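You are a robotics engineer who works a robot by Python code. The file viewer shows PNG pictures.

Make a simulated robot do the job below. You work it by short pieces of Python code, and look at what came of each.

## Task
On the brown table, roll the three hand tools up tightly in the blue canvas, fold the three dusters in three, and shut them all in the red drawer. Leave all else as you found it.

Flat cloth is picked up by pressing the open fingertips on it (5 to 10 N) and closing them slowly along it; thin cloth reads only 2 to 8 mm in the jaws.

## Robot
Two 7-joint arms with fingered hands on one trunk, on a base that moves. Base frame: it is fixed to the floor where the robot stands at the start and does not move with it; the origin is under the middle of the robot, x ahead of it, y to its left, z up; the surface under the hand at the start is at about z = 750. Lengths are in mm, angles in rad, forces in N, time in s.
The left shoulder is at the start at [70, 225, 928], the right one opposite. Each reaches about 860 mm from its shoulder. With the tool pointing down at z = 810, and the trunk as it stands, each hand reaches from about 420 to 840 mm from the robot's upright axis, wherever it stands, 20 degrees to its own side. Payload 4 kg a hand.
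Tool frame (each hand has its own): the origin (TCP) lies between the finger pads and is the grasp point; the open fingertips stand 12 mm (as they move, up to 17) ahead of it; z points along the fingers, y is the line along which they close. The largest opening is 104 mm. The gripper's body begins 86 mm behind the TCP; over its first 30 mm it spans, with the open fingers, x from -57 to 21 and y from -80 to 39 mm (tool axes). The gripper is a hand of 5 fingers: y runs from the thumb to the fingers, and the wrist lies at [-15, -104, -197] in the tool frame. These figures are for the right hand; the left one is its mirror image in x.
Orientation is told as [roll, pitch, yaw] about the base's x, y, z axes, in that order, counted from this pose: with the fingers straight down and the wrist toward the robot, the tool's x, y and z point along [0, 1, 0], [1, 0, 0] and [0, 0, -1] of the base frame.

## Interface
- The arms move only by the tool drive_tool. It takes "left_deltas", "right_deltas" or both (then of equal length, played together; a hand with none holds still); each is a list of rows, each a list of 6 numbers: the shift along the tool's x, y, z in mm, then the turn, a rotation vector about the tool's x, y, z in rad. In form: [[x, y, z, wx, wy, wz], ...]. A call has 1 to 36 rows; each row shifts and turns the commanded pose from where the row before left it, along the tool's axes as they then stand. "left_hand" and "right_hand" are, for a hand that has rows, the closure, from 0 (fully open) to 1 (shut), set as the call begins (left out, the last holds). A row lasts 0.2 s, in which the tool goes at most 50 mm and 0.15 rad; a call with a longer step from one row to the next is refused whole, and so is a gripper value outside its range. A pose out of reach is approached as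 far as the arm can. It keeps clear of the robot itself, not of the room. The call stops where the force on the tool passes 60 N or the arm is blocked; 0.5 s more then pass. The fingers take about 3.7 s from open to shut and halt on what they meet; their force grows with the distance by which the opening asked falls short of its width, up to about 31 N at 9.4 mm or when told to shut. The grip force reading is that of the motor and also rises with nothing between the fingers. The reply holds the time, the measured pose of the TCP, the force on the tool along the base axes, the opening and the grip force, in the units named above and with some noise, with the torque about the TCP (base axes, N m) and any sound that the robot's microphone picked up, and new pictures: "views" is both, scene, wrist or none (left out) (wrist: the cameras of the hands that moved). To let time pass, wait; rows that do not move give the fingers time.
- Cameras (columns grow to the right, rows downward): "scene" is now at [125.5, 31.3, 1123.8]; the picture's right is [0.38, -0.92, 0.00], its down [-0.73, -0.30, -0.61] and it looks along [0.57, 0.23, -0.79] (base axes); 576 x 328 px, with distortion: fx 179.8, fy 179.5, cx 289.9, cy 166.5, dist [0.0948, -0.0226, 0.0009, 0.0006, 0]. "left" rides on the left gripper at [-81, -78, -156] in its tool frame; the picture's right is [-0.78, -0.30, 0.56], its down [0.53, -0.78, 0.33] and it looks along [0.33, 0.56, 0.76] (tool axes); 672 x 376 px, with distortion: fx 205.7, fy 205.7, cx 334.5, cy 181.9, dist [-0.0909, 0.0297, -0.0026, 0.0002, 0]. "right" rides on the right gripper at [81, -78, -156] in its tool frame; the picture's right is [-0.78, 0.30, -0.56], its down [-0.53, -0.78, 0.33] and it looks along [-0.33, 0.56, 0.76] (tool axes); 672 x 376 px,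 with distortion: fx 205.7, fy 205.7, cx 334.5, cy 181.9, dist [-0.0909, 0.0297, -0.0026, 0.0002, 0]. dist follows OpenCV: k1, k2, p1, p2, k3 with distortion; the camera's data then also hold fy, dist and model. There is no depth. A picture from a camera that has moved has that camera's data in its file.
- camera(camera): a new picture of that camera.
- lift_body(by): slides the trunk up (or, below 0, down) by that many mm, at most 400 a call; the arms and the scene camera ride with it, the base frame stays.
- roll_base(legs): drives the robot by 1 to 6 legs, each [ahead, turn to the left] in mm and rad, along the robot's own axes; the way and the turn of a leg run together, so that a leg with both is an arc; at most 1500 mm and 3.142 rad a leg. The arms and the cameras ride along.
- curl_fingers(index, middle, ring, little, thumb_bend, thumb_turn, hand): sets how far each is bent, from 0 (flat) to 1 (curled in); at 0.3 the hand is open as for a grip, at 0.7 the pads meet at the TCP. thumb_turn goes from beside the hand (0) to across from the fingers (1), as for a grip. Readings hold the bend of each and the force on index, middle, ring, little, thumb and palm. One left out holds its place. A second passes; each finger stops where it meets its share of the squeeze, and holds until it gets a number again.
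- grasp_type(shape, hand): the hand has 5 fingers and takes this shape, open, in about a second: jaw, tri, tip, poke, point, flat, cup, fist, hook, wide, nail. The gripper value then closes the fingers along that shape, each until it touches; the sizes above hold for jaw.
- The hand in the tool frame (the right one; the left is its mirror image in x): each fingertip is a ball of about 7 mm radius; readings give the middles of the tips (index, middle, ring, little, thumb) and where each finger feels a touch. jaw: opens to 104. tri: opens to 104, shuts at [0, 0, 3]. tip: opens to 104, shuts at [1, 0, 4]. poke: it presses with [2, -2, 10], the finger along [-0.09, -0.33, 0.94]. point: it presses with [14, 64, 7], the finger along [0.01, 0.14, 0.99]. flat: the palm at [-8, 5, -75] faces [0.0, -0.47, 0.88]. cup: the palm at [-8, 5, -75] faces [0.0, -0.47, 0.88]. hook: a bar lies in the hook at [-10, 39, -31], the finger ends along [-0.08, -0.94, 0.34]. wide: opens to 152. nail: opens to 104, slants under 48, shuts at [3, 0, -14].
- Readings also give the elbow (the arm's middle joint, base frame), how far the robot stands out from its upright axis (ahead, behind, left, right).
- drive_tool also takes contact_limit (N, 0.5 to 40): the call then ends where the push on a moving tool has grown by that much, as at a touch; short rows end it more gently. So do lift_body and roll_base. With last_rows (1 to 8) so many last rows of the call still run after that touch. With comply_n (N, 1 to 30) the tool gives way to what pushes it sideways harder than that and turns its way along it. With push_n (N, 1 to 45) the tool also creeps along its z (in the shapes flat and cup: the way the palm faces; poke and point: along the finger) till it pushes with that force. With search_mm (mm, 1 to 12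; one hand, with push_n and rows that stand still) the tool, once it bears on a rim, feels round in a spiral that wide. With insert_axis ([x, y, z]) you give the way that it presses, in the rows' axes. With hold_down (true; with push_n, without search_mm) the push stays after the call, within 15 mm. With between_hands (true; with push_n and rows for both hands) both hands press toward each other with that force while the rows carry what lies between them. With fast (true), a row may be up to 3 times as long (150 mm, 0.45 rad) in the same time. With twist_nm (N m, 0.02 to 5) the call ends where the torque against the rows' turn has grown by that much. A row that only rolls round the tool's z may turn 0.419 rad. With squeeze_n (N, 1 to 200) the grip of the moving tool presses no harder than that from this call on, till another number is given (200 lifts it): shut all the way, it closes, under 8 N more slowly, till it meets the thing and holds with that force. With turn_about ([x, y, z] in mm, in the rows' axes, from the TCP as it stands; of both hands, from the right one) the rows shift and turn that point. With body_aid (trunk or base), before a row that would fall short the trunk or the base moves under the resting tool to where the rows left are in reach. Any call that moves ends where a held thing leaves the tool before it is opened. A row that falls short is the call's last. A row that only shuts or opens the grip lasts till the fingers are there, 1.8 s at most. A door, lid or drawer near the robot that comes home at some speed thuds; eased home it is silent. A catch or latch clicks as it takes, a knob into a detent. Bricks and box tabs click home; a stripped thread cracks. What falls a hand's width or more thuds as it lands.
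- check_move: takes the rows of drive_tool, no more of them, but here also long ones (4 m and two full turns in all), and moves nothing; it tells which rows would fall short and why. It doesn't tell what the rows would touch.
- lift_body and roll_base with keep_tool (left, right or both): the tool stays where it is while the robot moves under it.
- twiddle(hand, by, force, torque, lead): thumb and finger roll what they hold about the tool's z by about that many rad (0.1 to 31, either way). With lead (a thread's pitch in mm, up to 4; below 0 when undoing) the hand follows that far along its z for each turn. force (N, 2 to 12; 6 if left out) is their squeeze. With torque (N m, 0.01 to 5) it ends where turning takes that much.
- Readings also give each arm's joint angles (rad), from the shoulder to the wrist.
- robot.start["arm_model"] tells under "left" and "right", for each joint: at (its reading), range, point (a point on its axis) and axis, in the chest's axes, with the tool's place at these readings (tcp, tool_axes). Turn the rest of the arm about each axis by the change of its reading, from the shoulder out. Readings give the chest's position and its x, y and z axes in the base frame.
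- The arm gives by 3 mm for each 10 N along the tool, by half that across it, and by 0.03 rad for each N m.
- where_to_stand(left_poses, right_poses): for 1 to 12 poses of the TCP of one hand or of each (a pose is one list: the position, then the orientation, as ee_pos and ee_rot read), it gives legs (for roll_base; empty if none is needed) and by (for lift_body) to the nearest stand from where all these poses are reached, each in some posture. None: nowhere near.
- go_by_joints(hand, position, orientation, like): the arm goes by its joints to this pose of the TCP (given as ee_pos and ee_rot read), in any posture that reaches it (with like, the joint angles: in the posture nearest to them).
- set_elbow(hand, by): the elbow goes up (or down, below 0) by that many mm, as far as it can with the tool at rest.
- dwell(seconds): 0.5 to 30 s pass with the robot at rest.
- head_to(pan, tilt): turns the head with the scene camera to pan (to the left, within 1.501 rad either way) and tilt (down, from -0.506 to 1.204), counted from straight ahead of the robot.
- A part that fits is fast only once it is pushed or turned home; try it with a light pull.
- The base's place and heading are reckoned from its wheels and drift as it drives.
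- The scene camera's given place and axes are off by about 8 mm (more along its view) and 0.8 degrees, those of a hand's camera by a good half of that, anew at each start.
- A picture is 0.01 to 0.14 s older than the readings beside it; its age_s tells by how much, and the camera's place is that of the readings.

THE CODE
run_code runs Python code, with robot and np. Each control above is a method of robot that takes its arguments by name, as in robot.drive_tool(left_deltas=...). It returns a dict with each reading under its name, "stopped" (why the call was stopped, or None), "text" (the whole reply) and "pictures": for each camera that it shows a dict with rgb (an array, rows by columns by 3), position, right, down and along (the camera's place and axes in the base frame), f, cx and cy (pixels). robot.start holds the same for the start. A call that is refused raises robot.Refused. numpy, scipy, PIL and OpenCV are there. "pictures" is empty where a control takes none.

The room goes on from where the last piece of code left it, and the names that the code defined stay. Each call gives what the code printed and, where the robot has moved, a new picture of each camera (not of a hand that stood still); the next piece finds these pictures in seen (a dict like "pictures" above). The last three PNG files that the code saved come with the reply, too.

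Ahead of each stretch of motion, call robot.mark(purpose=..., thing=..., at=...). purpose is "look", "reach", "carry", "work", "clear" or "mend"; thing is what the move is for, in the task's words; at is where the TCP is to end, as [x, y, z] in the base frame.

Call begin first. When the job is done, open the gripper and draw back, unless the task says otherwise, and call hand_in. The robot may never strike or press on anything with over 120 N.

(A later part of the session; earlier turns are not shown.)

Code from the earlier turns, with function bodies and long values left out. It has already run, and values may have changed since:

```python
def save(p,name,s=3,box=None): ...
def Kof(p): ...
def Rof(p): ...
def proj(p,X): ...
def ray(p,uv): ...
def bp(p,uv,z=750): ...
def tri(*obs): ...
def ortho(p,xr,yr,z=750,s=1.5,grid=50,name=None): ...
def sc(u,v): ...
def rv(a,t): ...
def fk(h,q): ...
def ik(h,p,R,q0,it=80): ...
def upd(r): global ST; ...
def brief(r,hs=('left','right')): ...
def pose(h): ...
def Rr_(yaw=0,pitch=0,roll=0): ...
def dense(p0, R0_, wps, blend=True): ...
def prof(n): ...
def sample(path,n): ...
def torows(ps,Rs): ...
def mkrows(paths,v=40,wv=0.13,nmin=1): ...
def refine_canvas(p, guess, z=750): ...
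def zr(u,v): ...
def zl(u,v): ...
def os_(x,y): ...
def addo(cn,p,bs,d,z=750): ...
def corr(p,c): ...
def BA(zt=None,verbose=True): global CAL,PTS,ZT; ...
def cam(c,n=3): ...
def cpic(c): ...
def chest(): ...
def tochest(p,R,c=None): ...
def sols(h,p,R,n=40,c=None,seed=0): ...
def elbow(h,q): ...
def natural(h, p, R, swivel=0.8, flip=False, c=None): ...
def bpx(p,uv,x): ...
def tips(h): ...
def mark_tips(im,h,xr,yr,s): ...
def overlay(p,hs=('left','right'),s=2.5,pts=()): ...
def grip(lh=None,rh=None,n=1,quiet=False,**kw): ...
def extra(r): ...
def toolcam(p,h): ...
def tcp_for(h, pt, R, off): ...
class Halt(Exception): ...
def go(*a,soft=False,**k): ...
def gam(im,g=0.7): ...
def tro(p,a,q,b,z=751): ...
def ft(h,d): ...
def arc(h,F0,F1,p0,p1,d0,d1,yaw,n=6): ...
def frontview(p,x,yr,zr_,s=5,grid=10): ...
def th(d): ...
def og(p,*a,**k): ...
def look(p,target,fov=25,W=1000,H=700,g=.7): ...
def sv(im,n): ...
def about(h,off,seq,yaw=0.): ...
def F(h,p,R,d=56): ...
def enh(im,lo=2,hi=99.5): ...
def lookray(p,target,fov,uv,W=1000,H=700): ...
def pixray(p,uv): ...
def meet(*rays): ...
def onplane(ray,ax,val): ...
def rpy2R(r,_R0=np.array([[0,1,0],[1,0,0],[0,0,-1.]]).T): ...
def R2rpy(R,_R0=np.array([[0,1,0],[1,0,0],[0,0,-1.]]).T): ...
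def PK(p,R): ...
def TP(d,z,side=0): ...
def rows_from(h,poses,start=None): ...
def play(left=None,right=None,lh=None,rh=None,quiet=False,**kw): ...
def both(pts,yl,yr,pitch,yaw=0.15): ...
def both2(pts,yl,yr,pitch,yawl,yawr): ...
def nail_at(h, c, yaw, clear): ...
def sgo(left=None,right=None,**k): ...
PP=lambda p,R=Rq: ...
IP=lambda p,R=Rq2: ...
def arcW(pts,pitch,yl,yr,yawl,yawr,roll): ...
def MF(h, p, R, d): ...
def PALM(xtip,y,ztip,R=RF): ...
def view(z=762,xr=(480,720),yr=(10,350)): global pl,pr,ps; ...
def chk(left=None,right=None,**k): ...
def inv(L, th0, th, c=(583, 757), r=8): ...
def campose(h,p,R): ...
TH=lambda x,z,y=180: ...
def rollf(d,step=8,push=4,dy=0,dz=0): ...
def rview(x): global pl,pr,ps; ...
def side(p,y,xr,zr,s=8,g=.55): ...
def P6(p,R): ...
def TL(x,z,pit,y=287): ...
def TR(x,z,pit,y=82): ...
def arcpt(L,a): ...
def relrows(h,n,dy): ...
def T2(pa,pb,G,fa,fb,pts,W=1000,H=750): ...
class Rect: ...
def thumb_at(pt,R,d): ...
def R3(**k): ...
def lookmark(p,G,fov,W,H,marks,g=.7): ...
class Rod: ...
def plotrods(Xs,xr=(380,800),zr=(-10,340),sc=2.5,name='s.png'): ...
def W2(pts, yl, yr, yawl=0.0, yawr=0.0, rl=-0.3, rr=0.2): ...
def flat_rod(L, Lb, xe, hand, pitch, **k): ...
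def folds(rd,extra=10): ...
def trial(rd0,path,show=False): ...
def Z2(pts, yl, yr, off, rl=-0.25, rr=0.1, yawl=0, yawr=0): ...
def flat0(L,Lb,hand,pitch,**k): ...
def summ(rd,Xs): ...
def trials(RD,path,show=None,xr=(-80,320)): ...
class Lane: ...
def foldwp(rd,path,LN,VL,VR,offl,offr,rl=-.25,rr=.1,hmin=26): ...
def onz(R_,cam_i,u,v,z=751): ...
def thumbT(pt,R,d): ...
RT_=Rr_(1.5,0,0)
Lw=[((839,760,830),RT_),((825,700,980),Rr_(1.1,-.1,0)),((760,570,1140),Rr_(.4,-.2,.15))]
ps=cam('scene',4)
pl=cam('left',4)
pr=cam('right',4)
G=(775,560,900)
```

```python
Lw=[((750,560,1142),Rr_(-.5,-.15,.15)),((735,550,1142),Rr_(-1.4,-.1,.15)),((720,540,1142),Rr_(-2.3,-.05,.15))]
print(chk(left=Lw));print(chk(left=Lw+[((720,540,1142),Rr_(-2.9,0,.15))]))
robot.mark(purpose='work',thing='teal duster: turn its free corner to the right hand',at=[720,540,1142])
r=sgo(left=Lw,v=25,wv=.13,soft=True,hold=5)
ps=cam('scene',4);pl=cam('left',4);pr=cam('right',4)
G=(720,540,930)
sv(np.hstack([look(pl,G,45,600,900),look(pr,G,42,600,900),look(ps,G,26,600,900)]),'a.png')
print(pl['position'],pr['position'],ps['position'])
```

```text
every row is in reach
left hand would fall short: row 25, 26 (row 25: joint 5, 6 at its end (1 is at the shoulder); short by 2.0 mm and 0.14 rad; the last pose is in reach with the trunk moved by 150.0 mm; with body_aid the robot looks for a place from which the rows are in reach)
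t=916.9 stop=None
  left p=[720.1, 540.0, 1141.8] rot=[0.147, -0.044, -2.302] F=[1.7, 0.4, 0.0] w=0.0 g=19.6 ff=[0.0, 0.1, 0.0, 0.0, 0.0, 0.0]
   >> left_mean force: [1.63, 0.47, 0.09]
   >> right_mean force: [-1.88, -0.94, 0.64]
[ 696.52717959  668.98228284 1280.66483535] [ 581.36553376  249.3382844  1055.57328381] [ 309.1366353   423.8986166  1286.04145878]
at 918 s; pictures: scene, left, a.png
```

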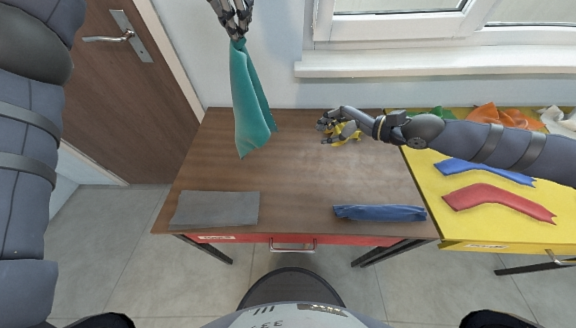

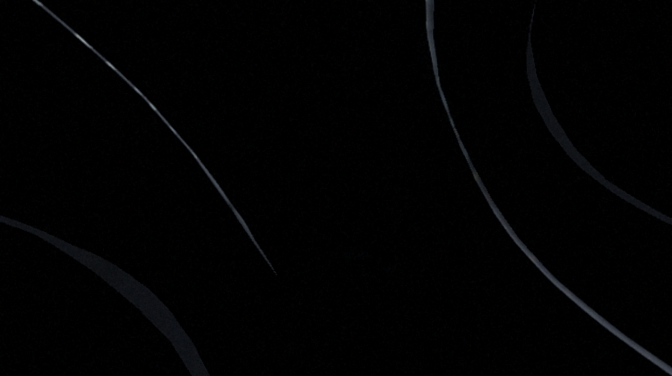

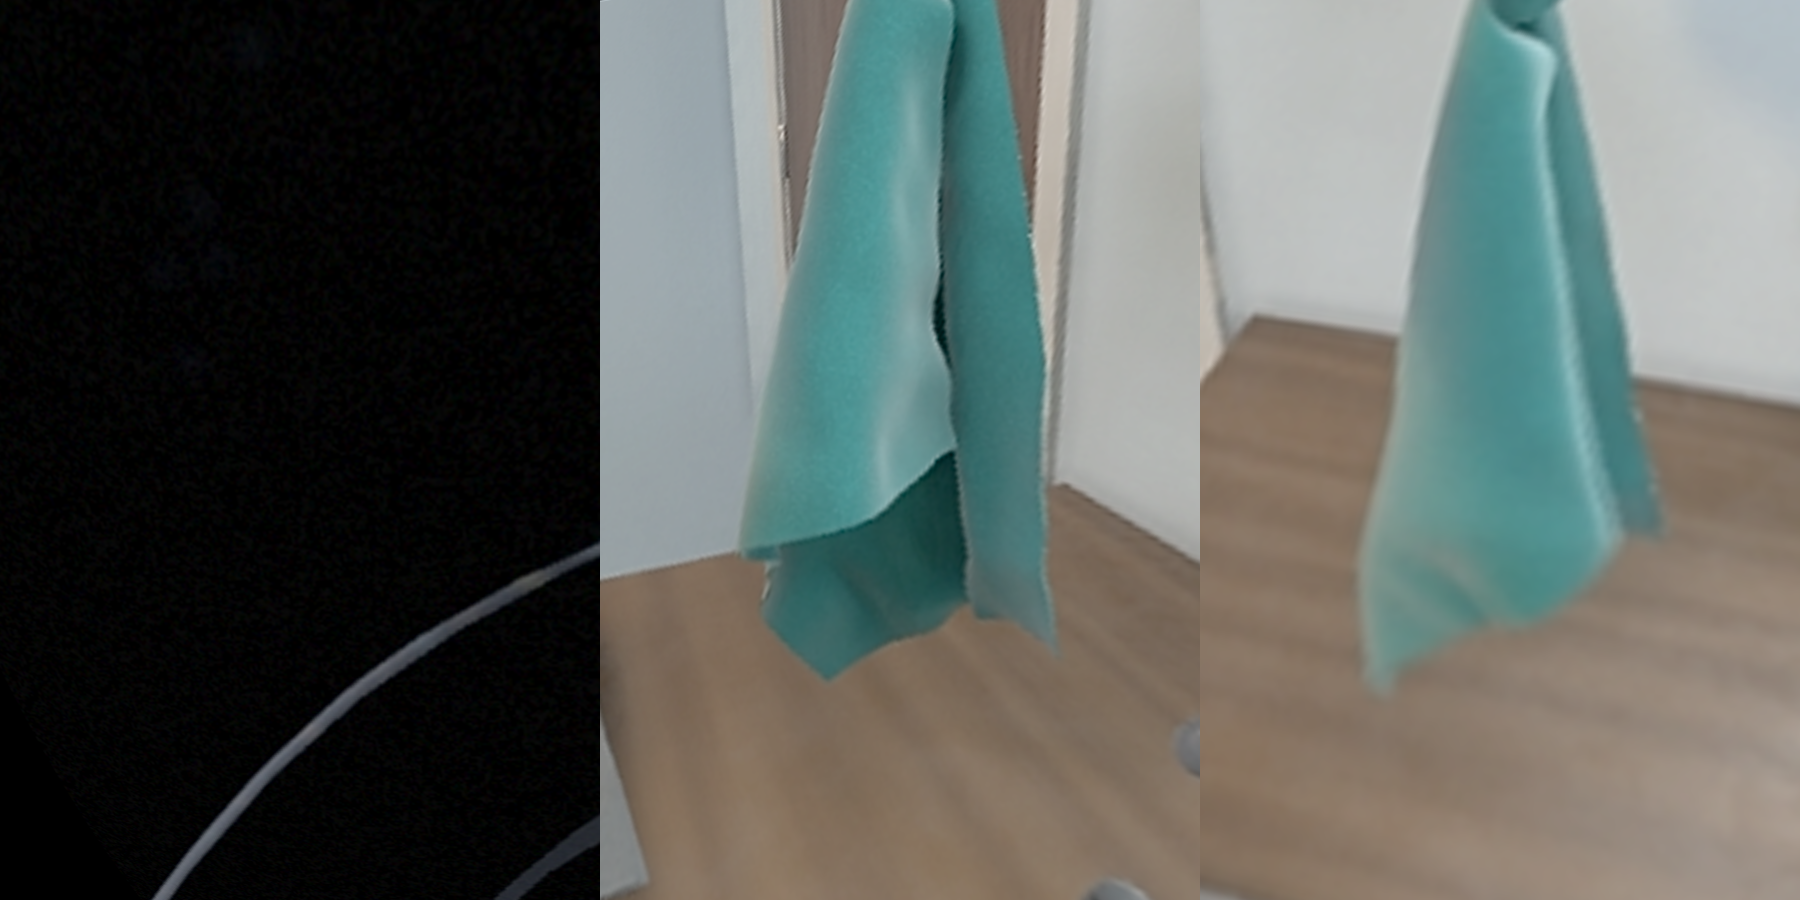

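```python
G=(720,540,930)
def ry(p,fov,u,v): return lookray(p,G,fov,(u,v),600,900)
c2r=ry(pr,42,355,447)
print('c4',meet(ry(pr,42,458,658),ry(ps,26,462,535)))
print('c2?',meet(c2r,ry(ps,26,420,535)))
print('bend?',meet(ry(pr,42,285,508),ry(ps,26,420,535)),meet(ry(pr,42,285,508),ry(ps,26,390,580)))
print('c3',meet(ry(pr,42,228,682),ry(ps,26,180,692)))
ps=cam('scene',12);pr=cam('right',8)
G2=(715,505,905)
ray_pts=[c2r[0]+c2r[1]*t for t in (300,320,340,360,380)];print(np.round(ray_pts))
sv(np.hstack([lookmark(pr,G2,26,800,900,[]),lookmark(ps,G2,17,800,900,ray_pts)]),'a.png')
```

```text
c4 (array([763.8, 471.9, 853.8]), [2.7, 2.7])
c2? (array([698.6, 478.8, 940.9]), [19.2, 19.2])
bend? (array([683.6, 480. , 932.5]), [2.8, 2.8]) (array([681.1, 489.5, 920.6]), [12.4, 12.4])
c3 (array([702.5, 598.1, 771. ]), [0.4, 0.4])
[[721. 492. 948.]
 [730. 508. 941.]
 [739. 525. 934.]
 [748. 541. 926.]
 [758. 557. 919.]]
at 918 s; pictures: a.png
```

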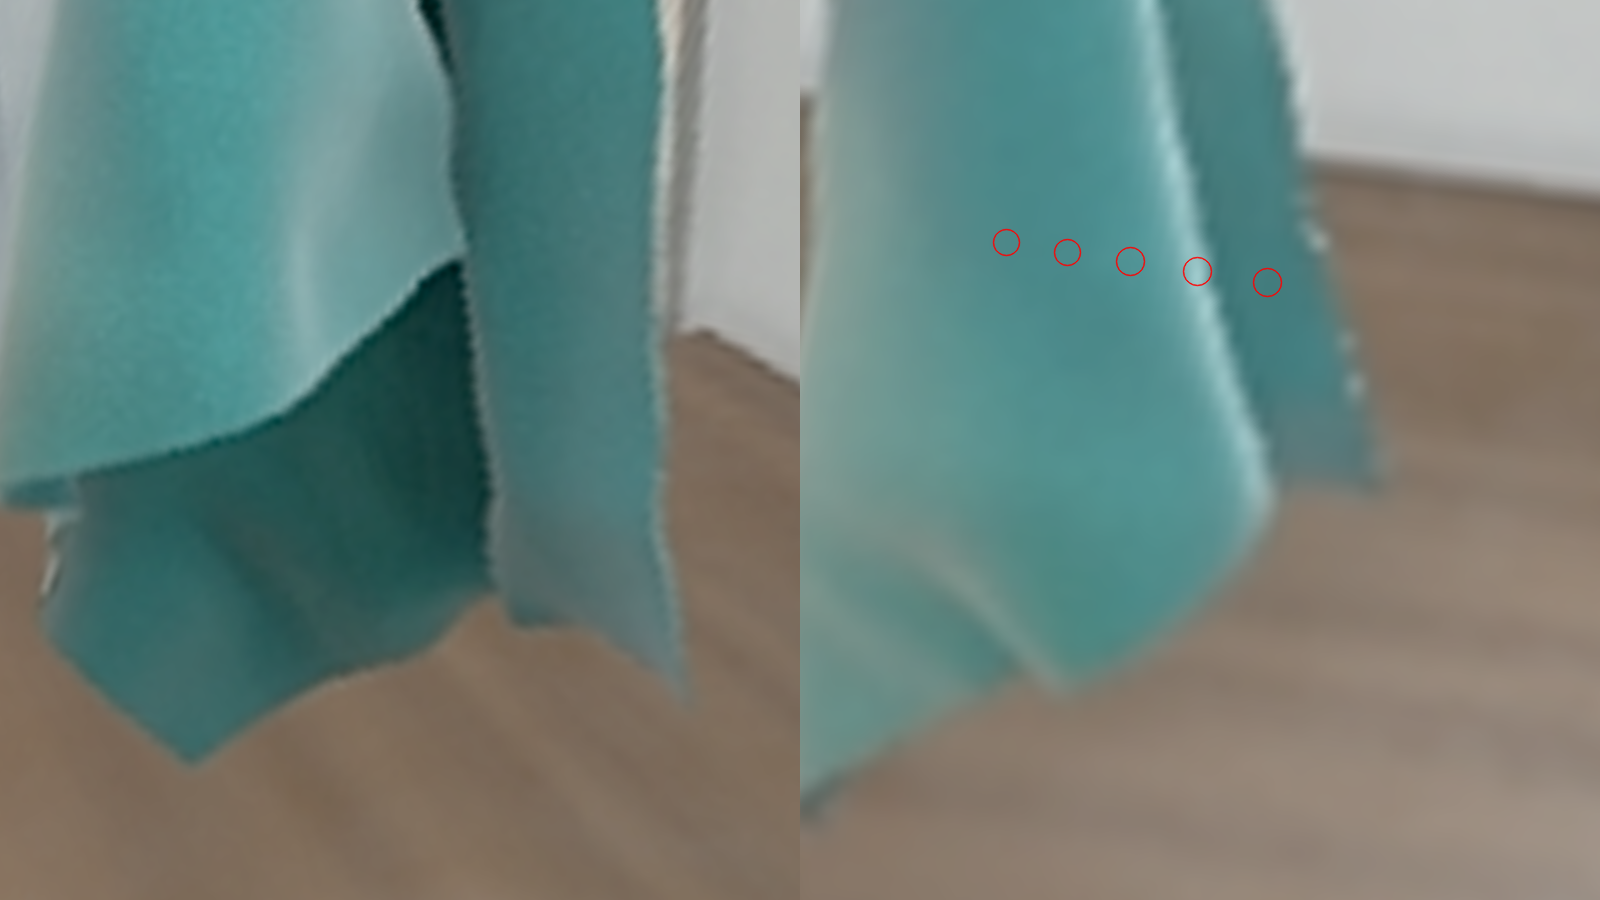

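```python
Lw=[((720,540,1145),Rr_(-1.9,-.45,.2)),((720,540,1148),Rr_(-1.55,-1.0,.25))]
print(chk(left=Lw))
robot.mark(purpose='work',thing='teal duster: open the hanging cone',at=[720,540,1148])
r=sgo(left=Lw,v=25,wv=.13,soft=True,hold=5)
ps=cam('scene',4);pl=cam('left',4);pr=cam('right',4)
G=(720,525,960)
sv(np.hstack([look(pl,G,45,600,900),look(pr,G,42,600,900),look(ps,G,28,600,900)]),'a.png')
print(pl['position'],pr['position'],ps['position'])
```

```text
every row is in reach
t=921.4 stop=None
  left p=[719.3, 540.6, 1147.7] rot=[0.248, -1.0, -1.548] F=[2.2, -0.1, 0.0] w=0.0 g=20.2 ff=[0.0, 0.0, 0.0, 0.0, 0.0, 0.0]
   >> left_mean force: [2.19, -0.11, 0.09]
   >> right_mean force: [-1.54, -0.79, -0.85]
[ 598.56648281  687.94313947 1156.20102409] [ 581.36558389  249.33861914 1055.67347353] [ 309.13674907  424.02325619 1286.64133114]
at 923 s; pictures: scene, left, a.png
```

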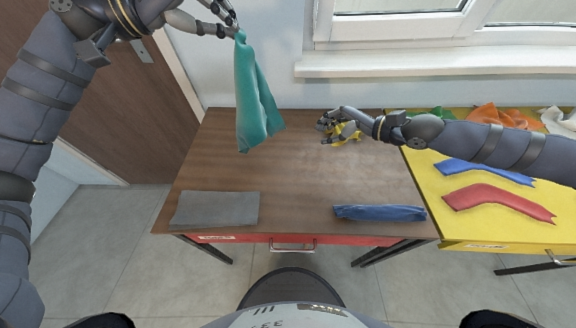

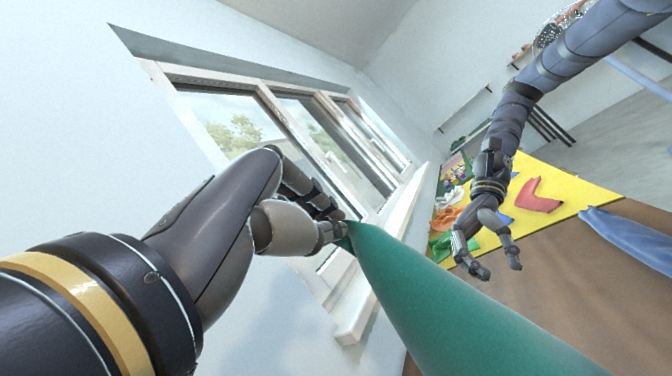

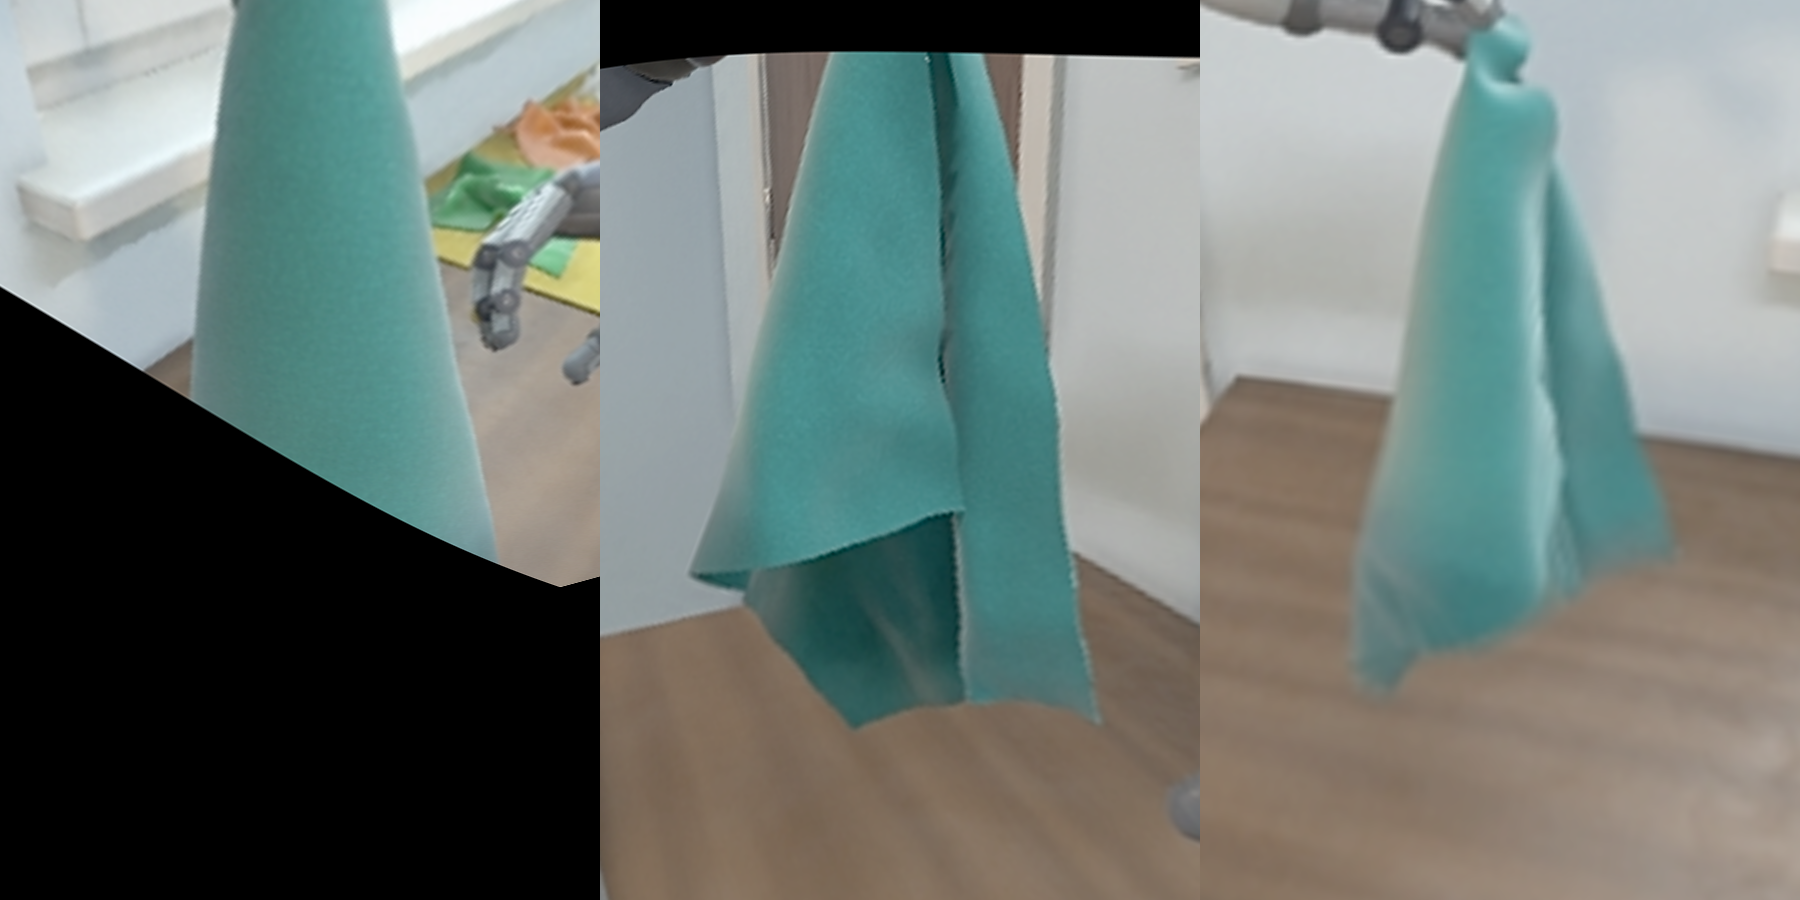

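```python
ps=cam('scene',14);pr=cam('right',8)
G=(715,505,925)
sv(np.hstack([look(pr,G,26,800,900,.9),look(ps,G,16,800,900,1.0)]),'a.png')
G0=(720,525,960)
rr_=lookray(pr,G0,42,(362,511),600,900)
print(meet(rr_,lookray(ps,G0,28,(380,590),600,900)))
pts=[rr_[0]+rr_[1]*t for t in (290,305,320,335,350)];print(np.round(pts),[np.linalg.norm(q-pose('left')[0]).round() for q in pts])
sv(lookmark(ps,G,16,800,900,pts,1.0),'b.png')
```

```text
(array([703. , 478. , 933.5]), [24.4, 24.4])
[[722. 479. 949.]
 [730. 491. 943.]
 [737. 503. 938.]
 [744. 515. 932.]
 [752. 527. 927.]] [np.float64(208.0), np.float64(211.0), np.float64(214.0), np.float64(218.0), np.float64(224.0)]
at 923 s; pictures: a.png, b.png
```

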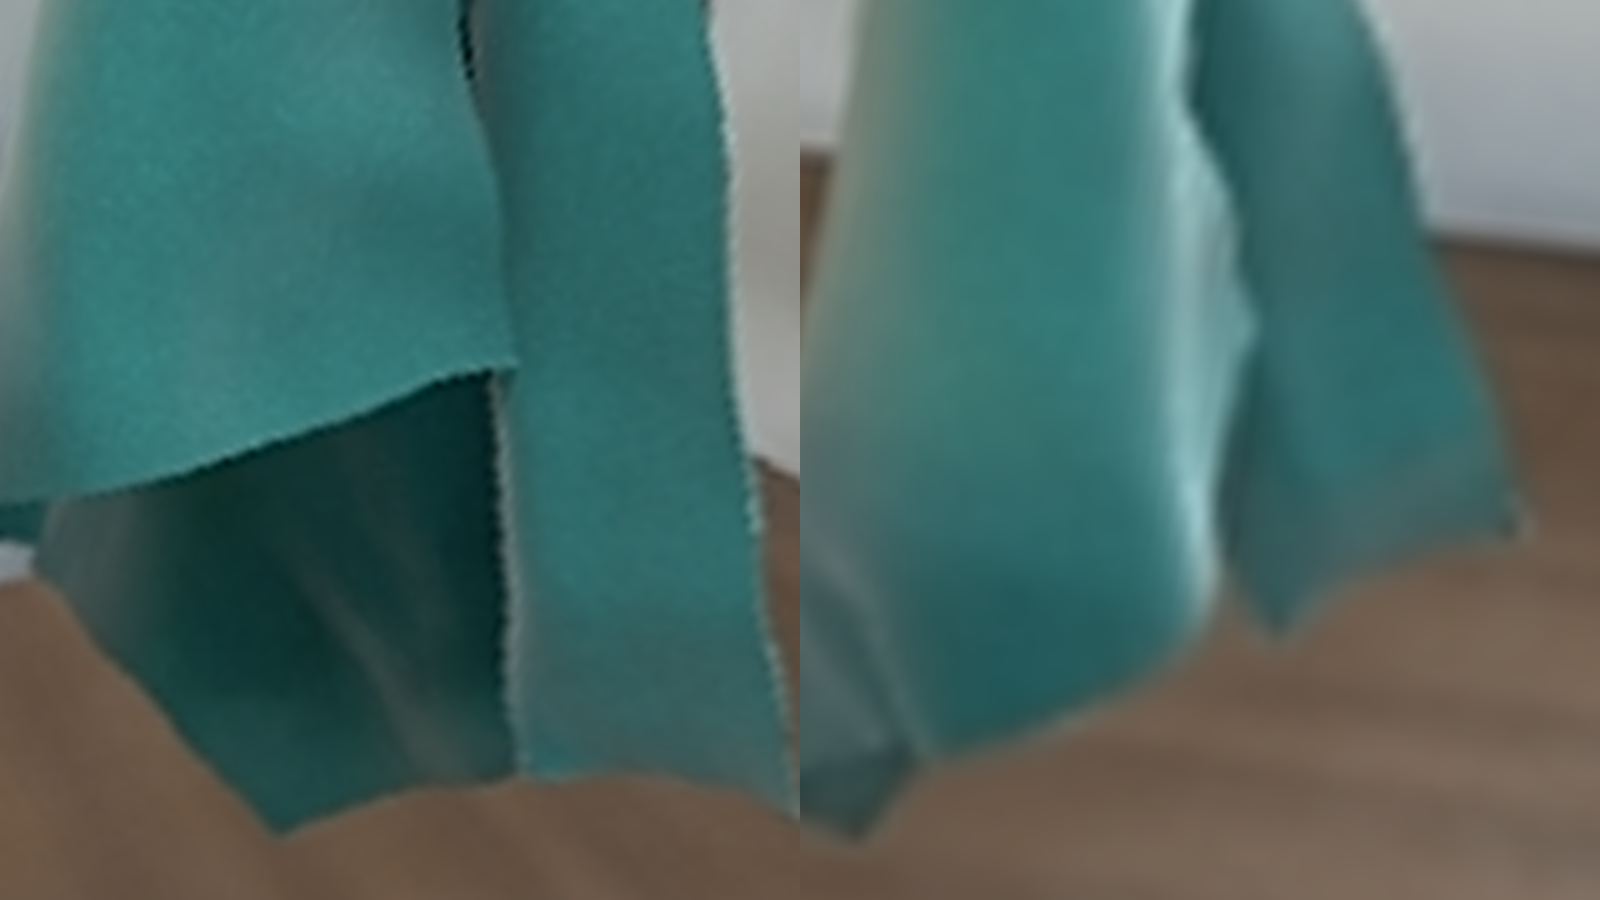

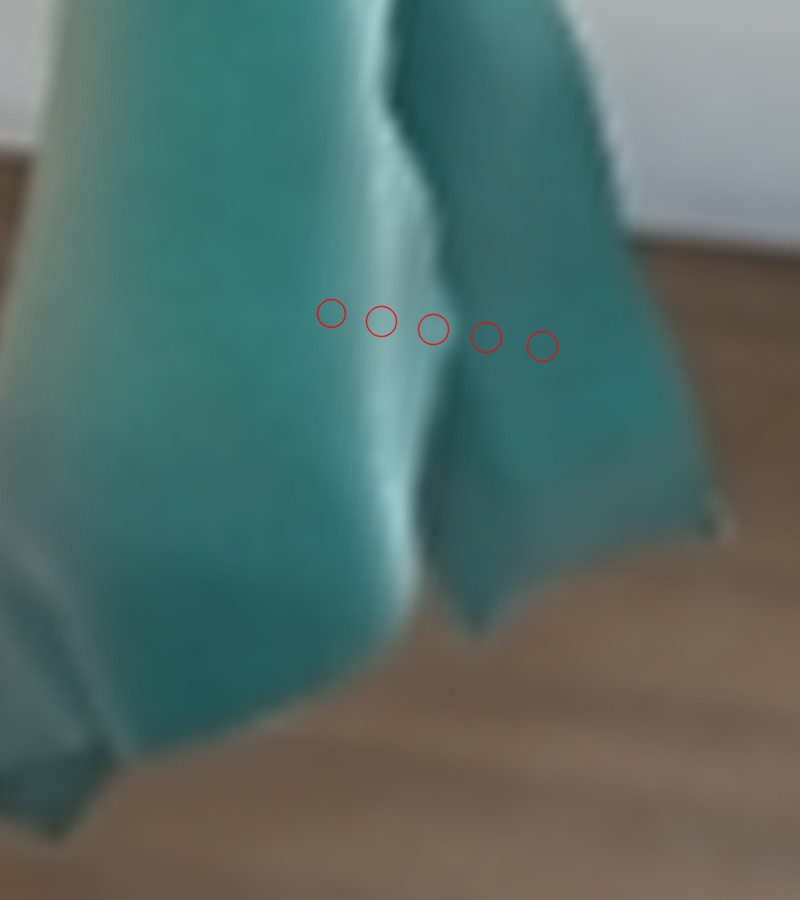

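```python
for yw in (-1.55,-1.8,-2.0):
    print(yw,chk(left=[((720,540,1148),Rr_(yw,-1.55,.25))]))
robot.mark(purpose='work',thing='teal duster: open the hanging cone',at=[720,540,1148])
r=sgo(left=[((720,540,1148),Rr_(-1.8,-1.55,.25))],v=25,wv=.11,soft=True,hold=5)
ps=cam('scene',10);pr=cam('right',6)
G=(715,510,950)
sv(np.hstack([look(pr,G,42,800,900,.8),look(ps,G,28,800,900,.9)]),'a.png')
```

```text
-1.55 every row is in reach
-1.8 every row is in reach
-2.0 every row is in reach
t=925.1 stop=None
  left p=[720.0, 540.3, 1148.1] rot=[0.077, -1.55, -1.627] F=[3.7, -0.9, 0.3] w=0.0 g=20.2 ff=[0.0, 0.0, 0.0, 0.1, 0.0, 0.0]
   >> left_mean force: [3.68, -0.88, 0.14]
   >> right_mean force: [-0.69, -1.12, -1.14]
at 928 s; pictures: scene, left, a.png
```

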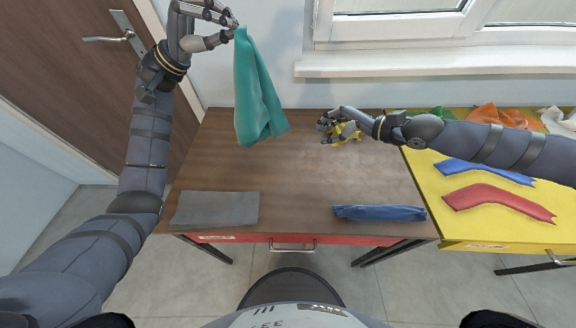

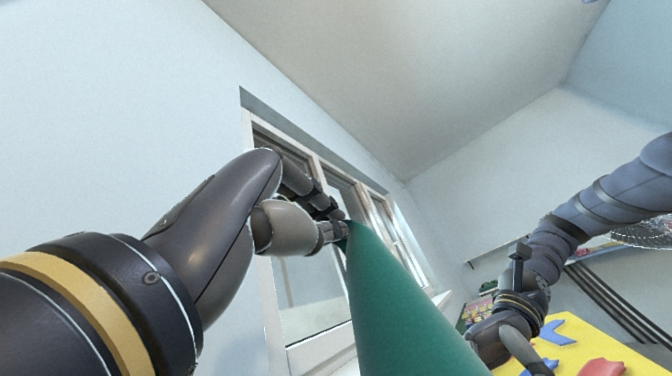

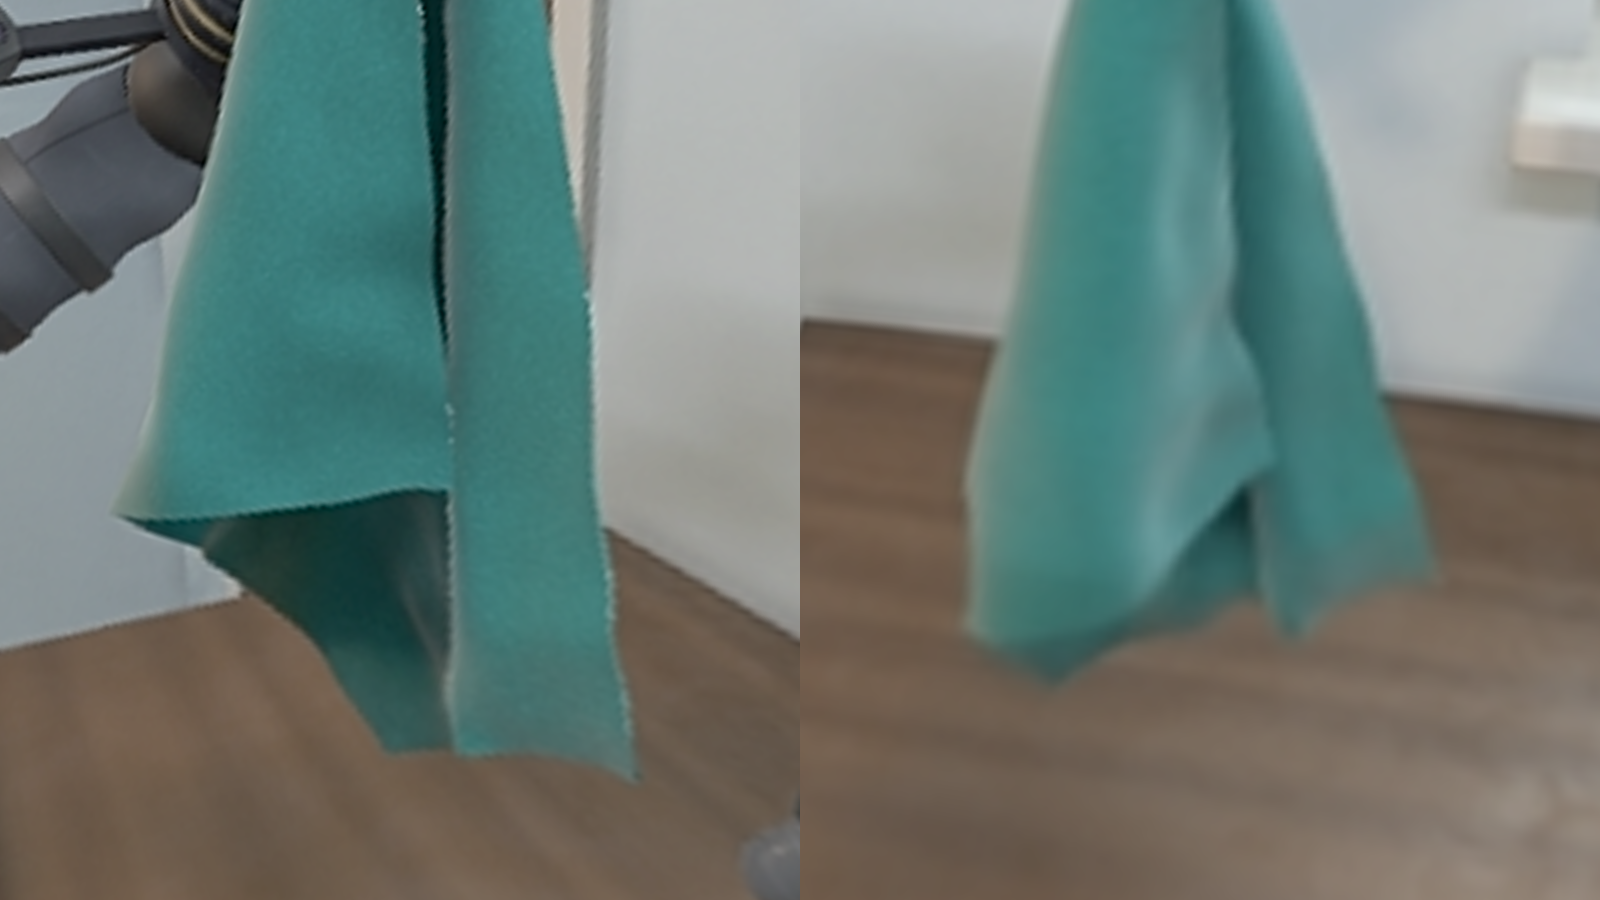

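```python
G=(715,510,950)
def t2(a,b): return meet(lookray(pr,G,42,a,800,900),lookray(ps,G,28,b,800,900))
print('c2',t2((452,490),(475,468)))
print('lobe bottom',t2((455,752),(498,640)))
print('c4',t2((637,778),(635,575)))
def edge_match(a,curve):
    # point on scene polyline that meets the right-camera ray best
    ra=lookray(pr,G,42,a,800,900);best=None
    C=np.array(curve,float)
    for i in range(len(C)-1):
        for t in np.linspace(0,1,15):
            X,res=meet(ra,lookray(ps,G,28,C[i]*(1-t)+C[i+1]*t,800,900))
            if best is None or res[0]<best[1]: best=(X,res[0])
    return best
low=[(475,468),(440,490),(400,535),(365,580),(330,620),(260,650),(200,650),(168,630)]
for a in [(400,489),(350,497),(290,510),(200,518)]: print('low',a,edge_match(a,low))
up=[(475,468),(468,410),(450,355),(433,310),(432,200),(428,100)]
for a in [(450,420),(443,340),(435,270)]: print('up',a,edge_match(a,up))
e4=[(635,575),(615,480),(585,400),(560,290),(530,180)]
for a in [(612,600),(598,450),(590,300)]: print('e4',a,edge_match(a,e4))
```

```text
c2 (array([718.1, 484.9, 944.9]), [0.7, 0.7])
lobe bottom (array([715. , 473.7, 866.8]), [0.5, 0.5])
c4 (array([745.5, 428.3, 878.7]), [1.4, 1.4])
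low (400, 489) (array([705.8, 492.1, 945.5]), 0.1)
low (350, 497) (array([693.3, 498.8, 943. ]), 0.0)
low (290, 510) (array([677.8, 505.4, 939.8]), 0.3)
low (200, 518) (array([653.8, 513.6, 938.5]), 0.2)
up (450, 420) (array([719.4, 488.1, 965.2]), 0.1)
up (443, 340) (array([720.1, 494.3, 986.3]), 0.2)
up (435, 270) (array([ 720.6,  500.4, 1004.4]), 0.6)
e4 (612, 600) (array([741. , 439.3, 927.3]), 0.4)
e4 (598, 450) (array([745. , 454.1, 963.4]), 0.5)
e4 (590, 300) (array([ 745.9,  463.5, 1000.5]), 0.5)
at 928 s; pictures: none, as the robot has not moved
```

```python
RR_=Rr_(0.7,0,1.2);P=np.array([707,491,958.]);ey,ez=RR_[:,1],RR_[:,2]
Rw=[(P-55*ez-48*ey,RR_),(P-42*ez-18*ey,RR_),(P-33*ez+3*ey,RR_)]
print(chk(right=Rw+[(P,RR_)]))
robot.mark(purpose='reach',thing='teal duster second corner',at=[707,491,958])
r=sgo(right=Rw[:1],v=25,rh=0.74,soft=True,quiet=True)
r=sgo(right=Rw[1:],v=10,soft=True,hold=2)
ps=cam('scene',8);pr=cam('right',4)
G=(715,490,955)
sv(np.hstack([lookmark(pr,G,50,800,800,[(718,485,945)],.8),lookmark(ps,G,18,800,800,[(718,485,945)],.9)]),'a.png')
```

```text
every row is in reach
t=932.2 stop=None
  right p=[729.4, 469.2, 969.5] rot=[1.206, -0.002, 0.702] F=[-0.4, 0.3, -1.4] w=27.6 g=0.0 ff=[0.1, 0.0, 0.0, 0.0, 0.0, 0.1]
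   >> left_mean force: [2.4, -0.25, -0.09]
   >> right_mean force: [-0.63, 0.54, -1.36]
at 933 s; pictures: scene, right, a.png
```

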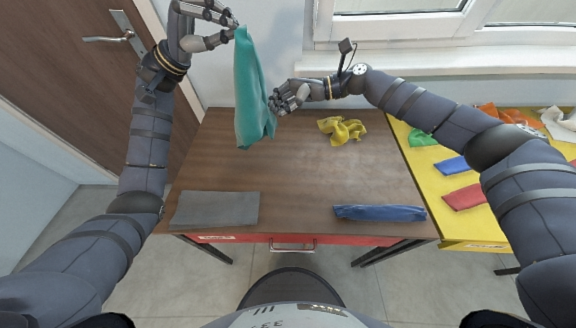

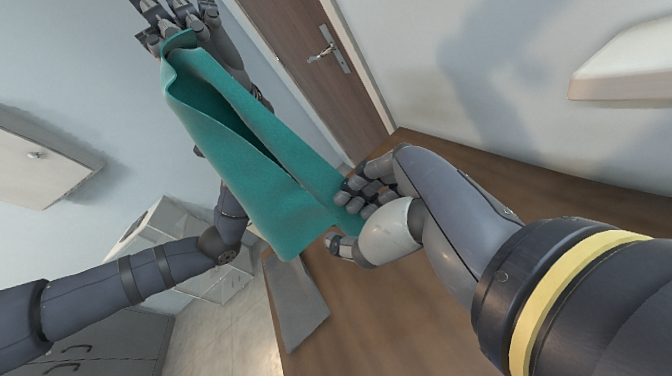

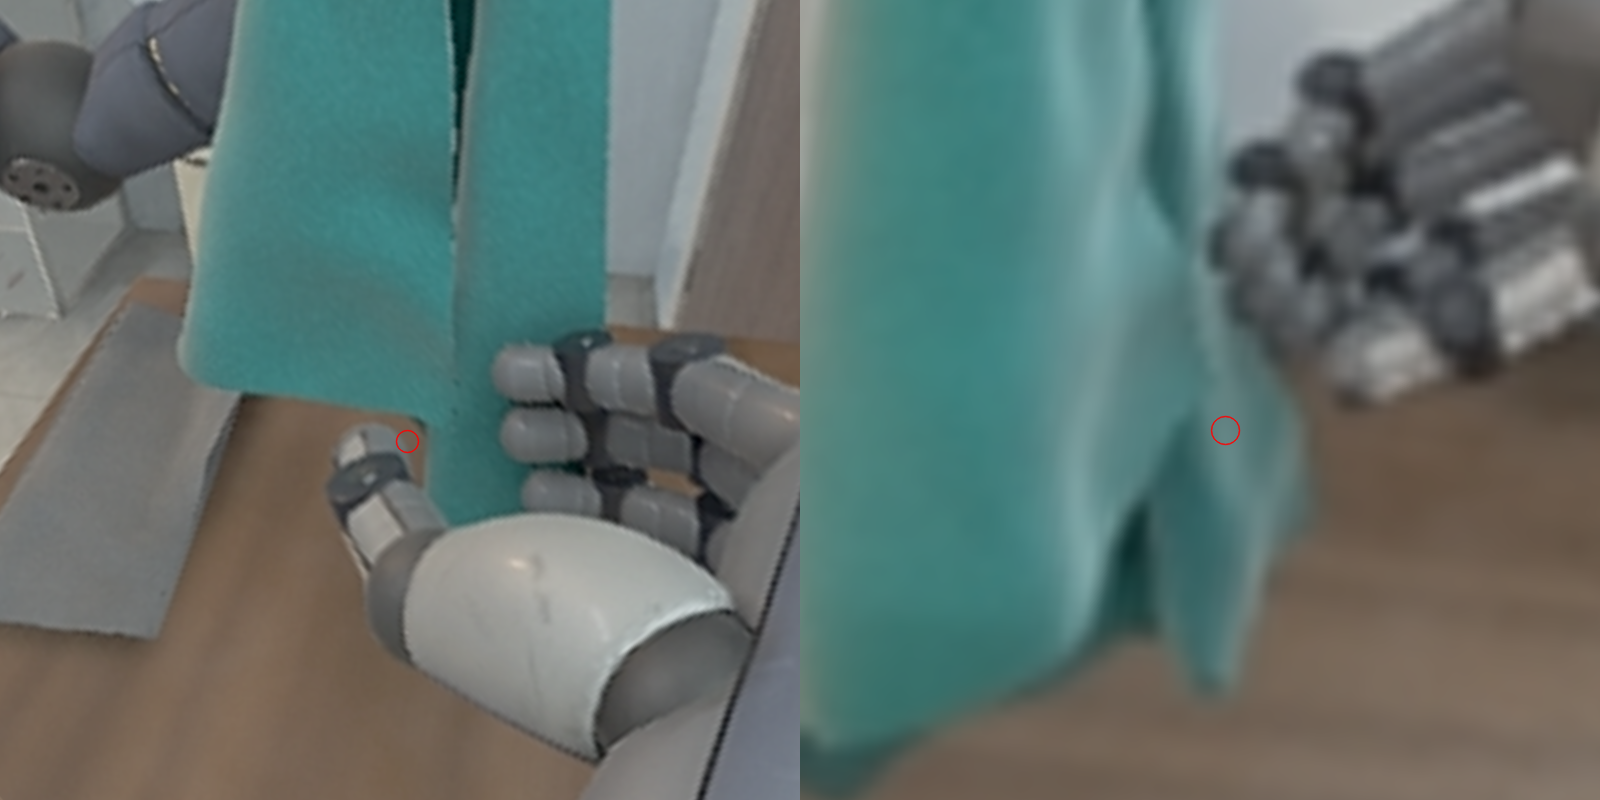

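```python
G=(715,490,955)
print(meet(lookray(pr,G,50,(457,415),800,800),lookray(ps,G,18,(405,395),800,800)),tips('right').round())
p,_=pose('right')
r=sgo(right=[(p+16*ez+10*ey+[0,0,-4],RR_)],v=6,soft=True,hold=2)
ps=cam('scene',8);pr=cam('right',4)
G=(725,495,955)
sv(np.hstack([look(pr,G,50,800,800,.8),look(ps,G,18,800,800,.9)]),'a.png');print(tips('right').round())
```

```text
(array([729. , 492.4, 947.2]), [2.1, 2.1]) [[739. 486. 974.]
 [745. 483. 958.]
 [752. 475. 943.]
 [764. 465. 934.]
 [711. 458. 968.]]
t=934.9 stop=None
  right p=[727.6, 487.2, 959.0] rot=[1.196, -0.002, 0.702] F=[-1.6, -1.5, 0.2] w=27.6 g=0.1 ff=[0.0, 0.0, 0.0, 0.0, 0.1, 0.1]
   >> left_mean force: [2.05, -1.61, -0.23]
   >> right_mean force: [-1.43, -1.35, 0.06]
[[738. 504. 963.]
 [743. 501. 948.]
 [751. 493. 933.]
 [763. 483. 924.]
 [709. 476. 958.]]
at 935 s; pictures: scene, right, a.png
```

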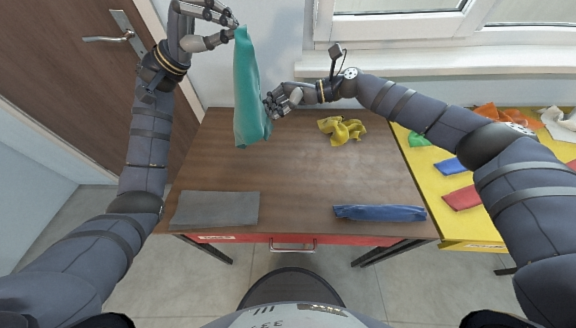

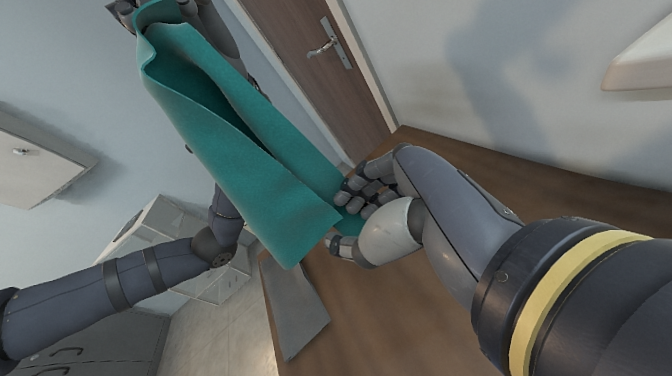

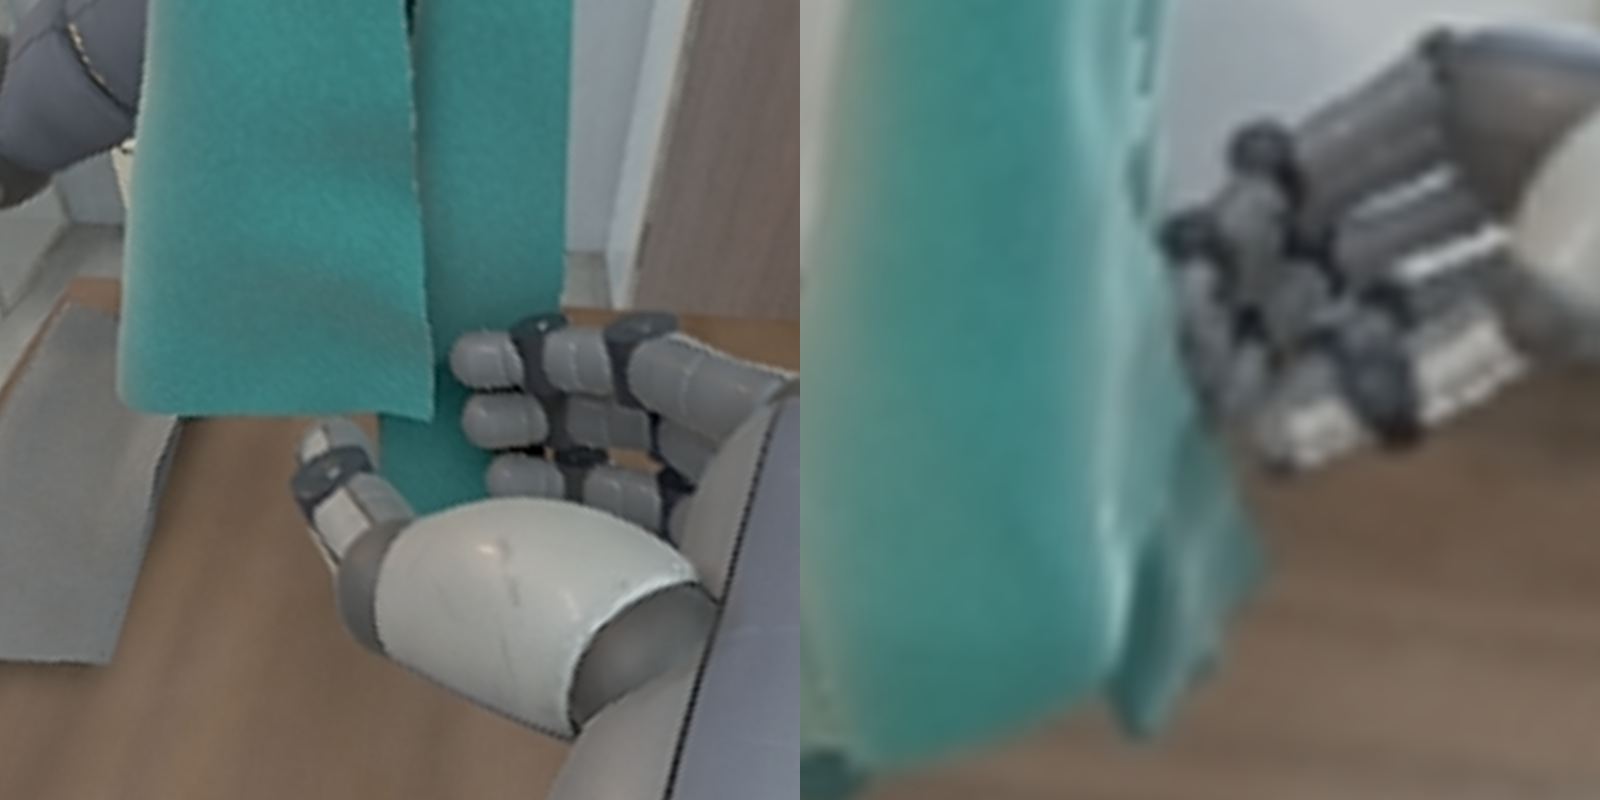

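```python
G=(725,495,955)
X,res=meet(lookray(pr,G,50,(433,420),800,800),lookray(ps,G,18,(400,415),800,800));print(X,res)
RR_=Rr_(0.9,0,1.2)
r=sgo(right=[((729,497,960),Rr_(0.8,0,1.2)),((715,500,960),RR_)],v=6,soft=True,hold=2)
ps=cam('scene',8);pr=cam('right',4)
sv(np.hstack([look(pr,G,50,800,800,.8),look(ps,G,18,800,800,.9)]),'a.png');print(tips('right').round())
```

```text
[732.6 496.9 945.8] [1.0, 1.0]
t=936.8 stop=None
  right p=[715.3, 500.2, 960.8] rot=[1.201, 0.003, 0.895] F=[-1.7, -0.6, -2.8] w=27.6 g=0.1 ff=[0.1, 0.0, 0.0, 0.1, 0.1, 0.1]
   >> left_mean force: [1.42, -0.5, -0.45]
   >> right_mean force: [-1.77, -0.6, -2.58]
[[722. 519. 965.]
 [728. 517. 949.]
 [737. 510. 935.]
 [751. 502. 926.]
 [700. 486. 960.]]
at 938 s; pictures: scene, right, a.png
```

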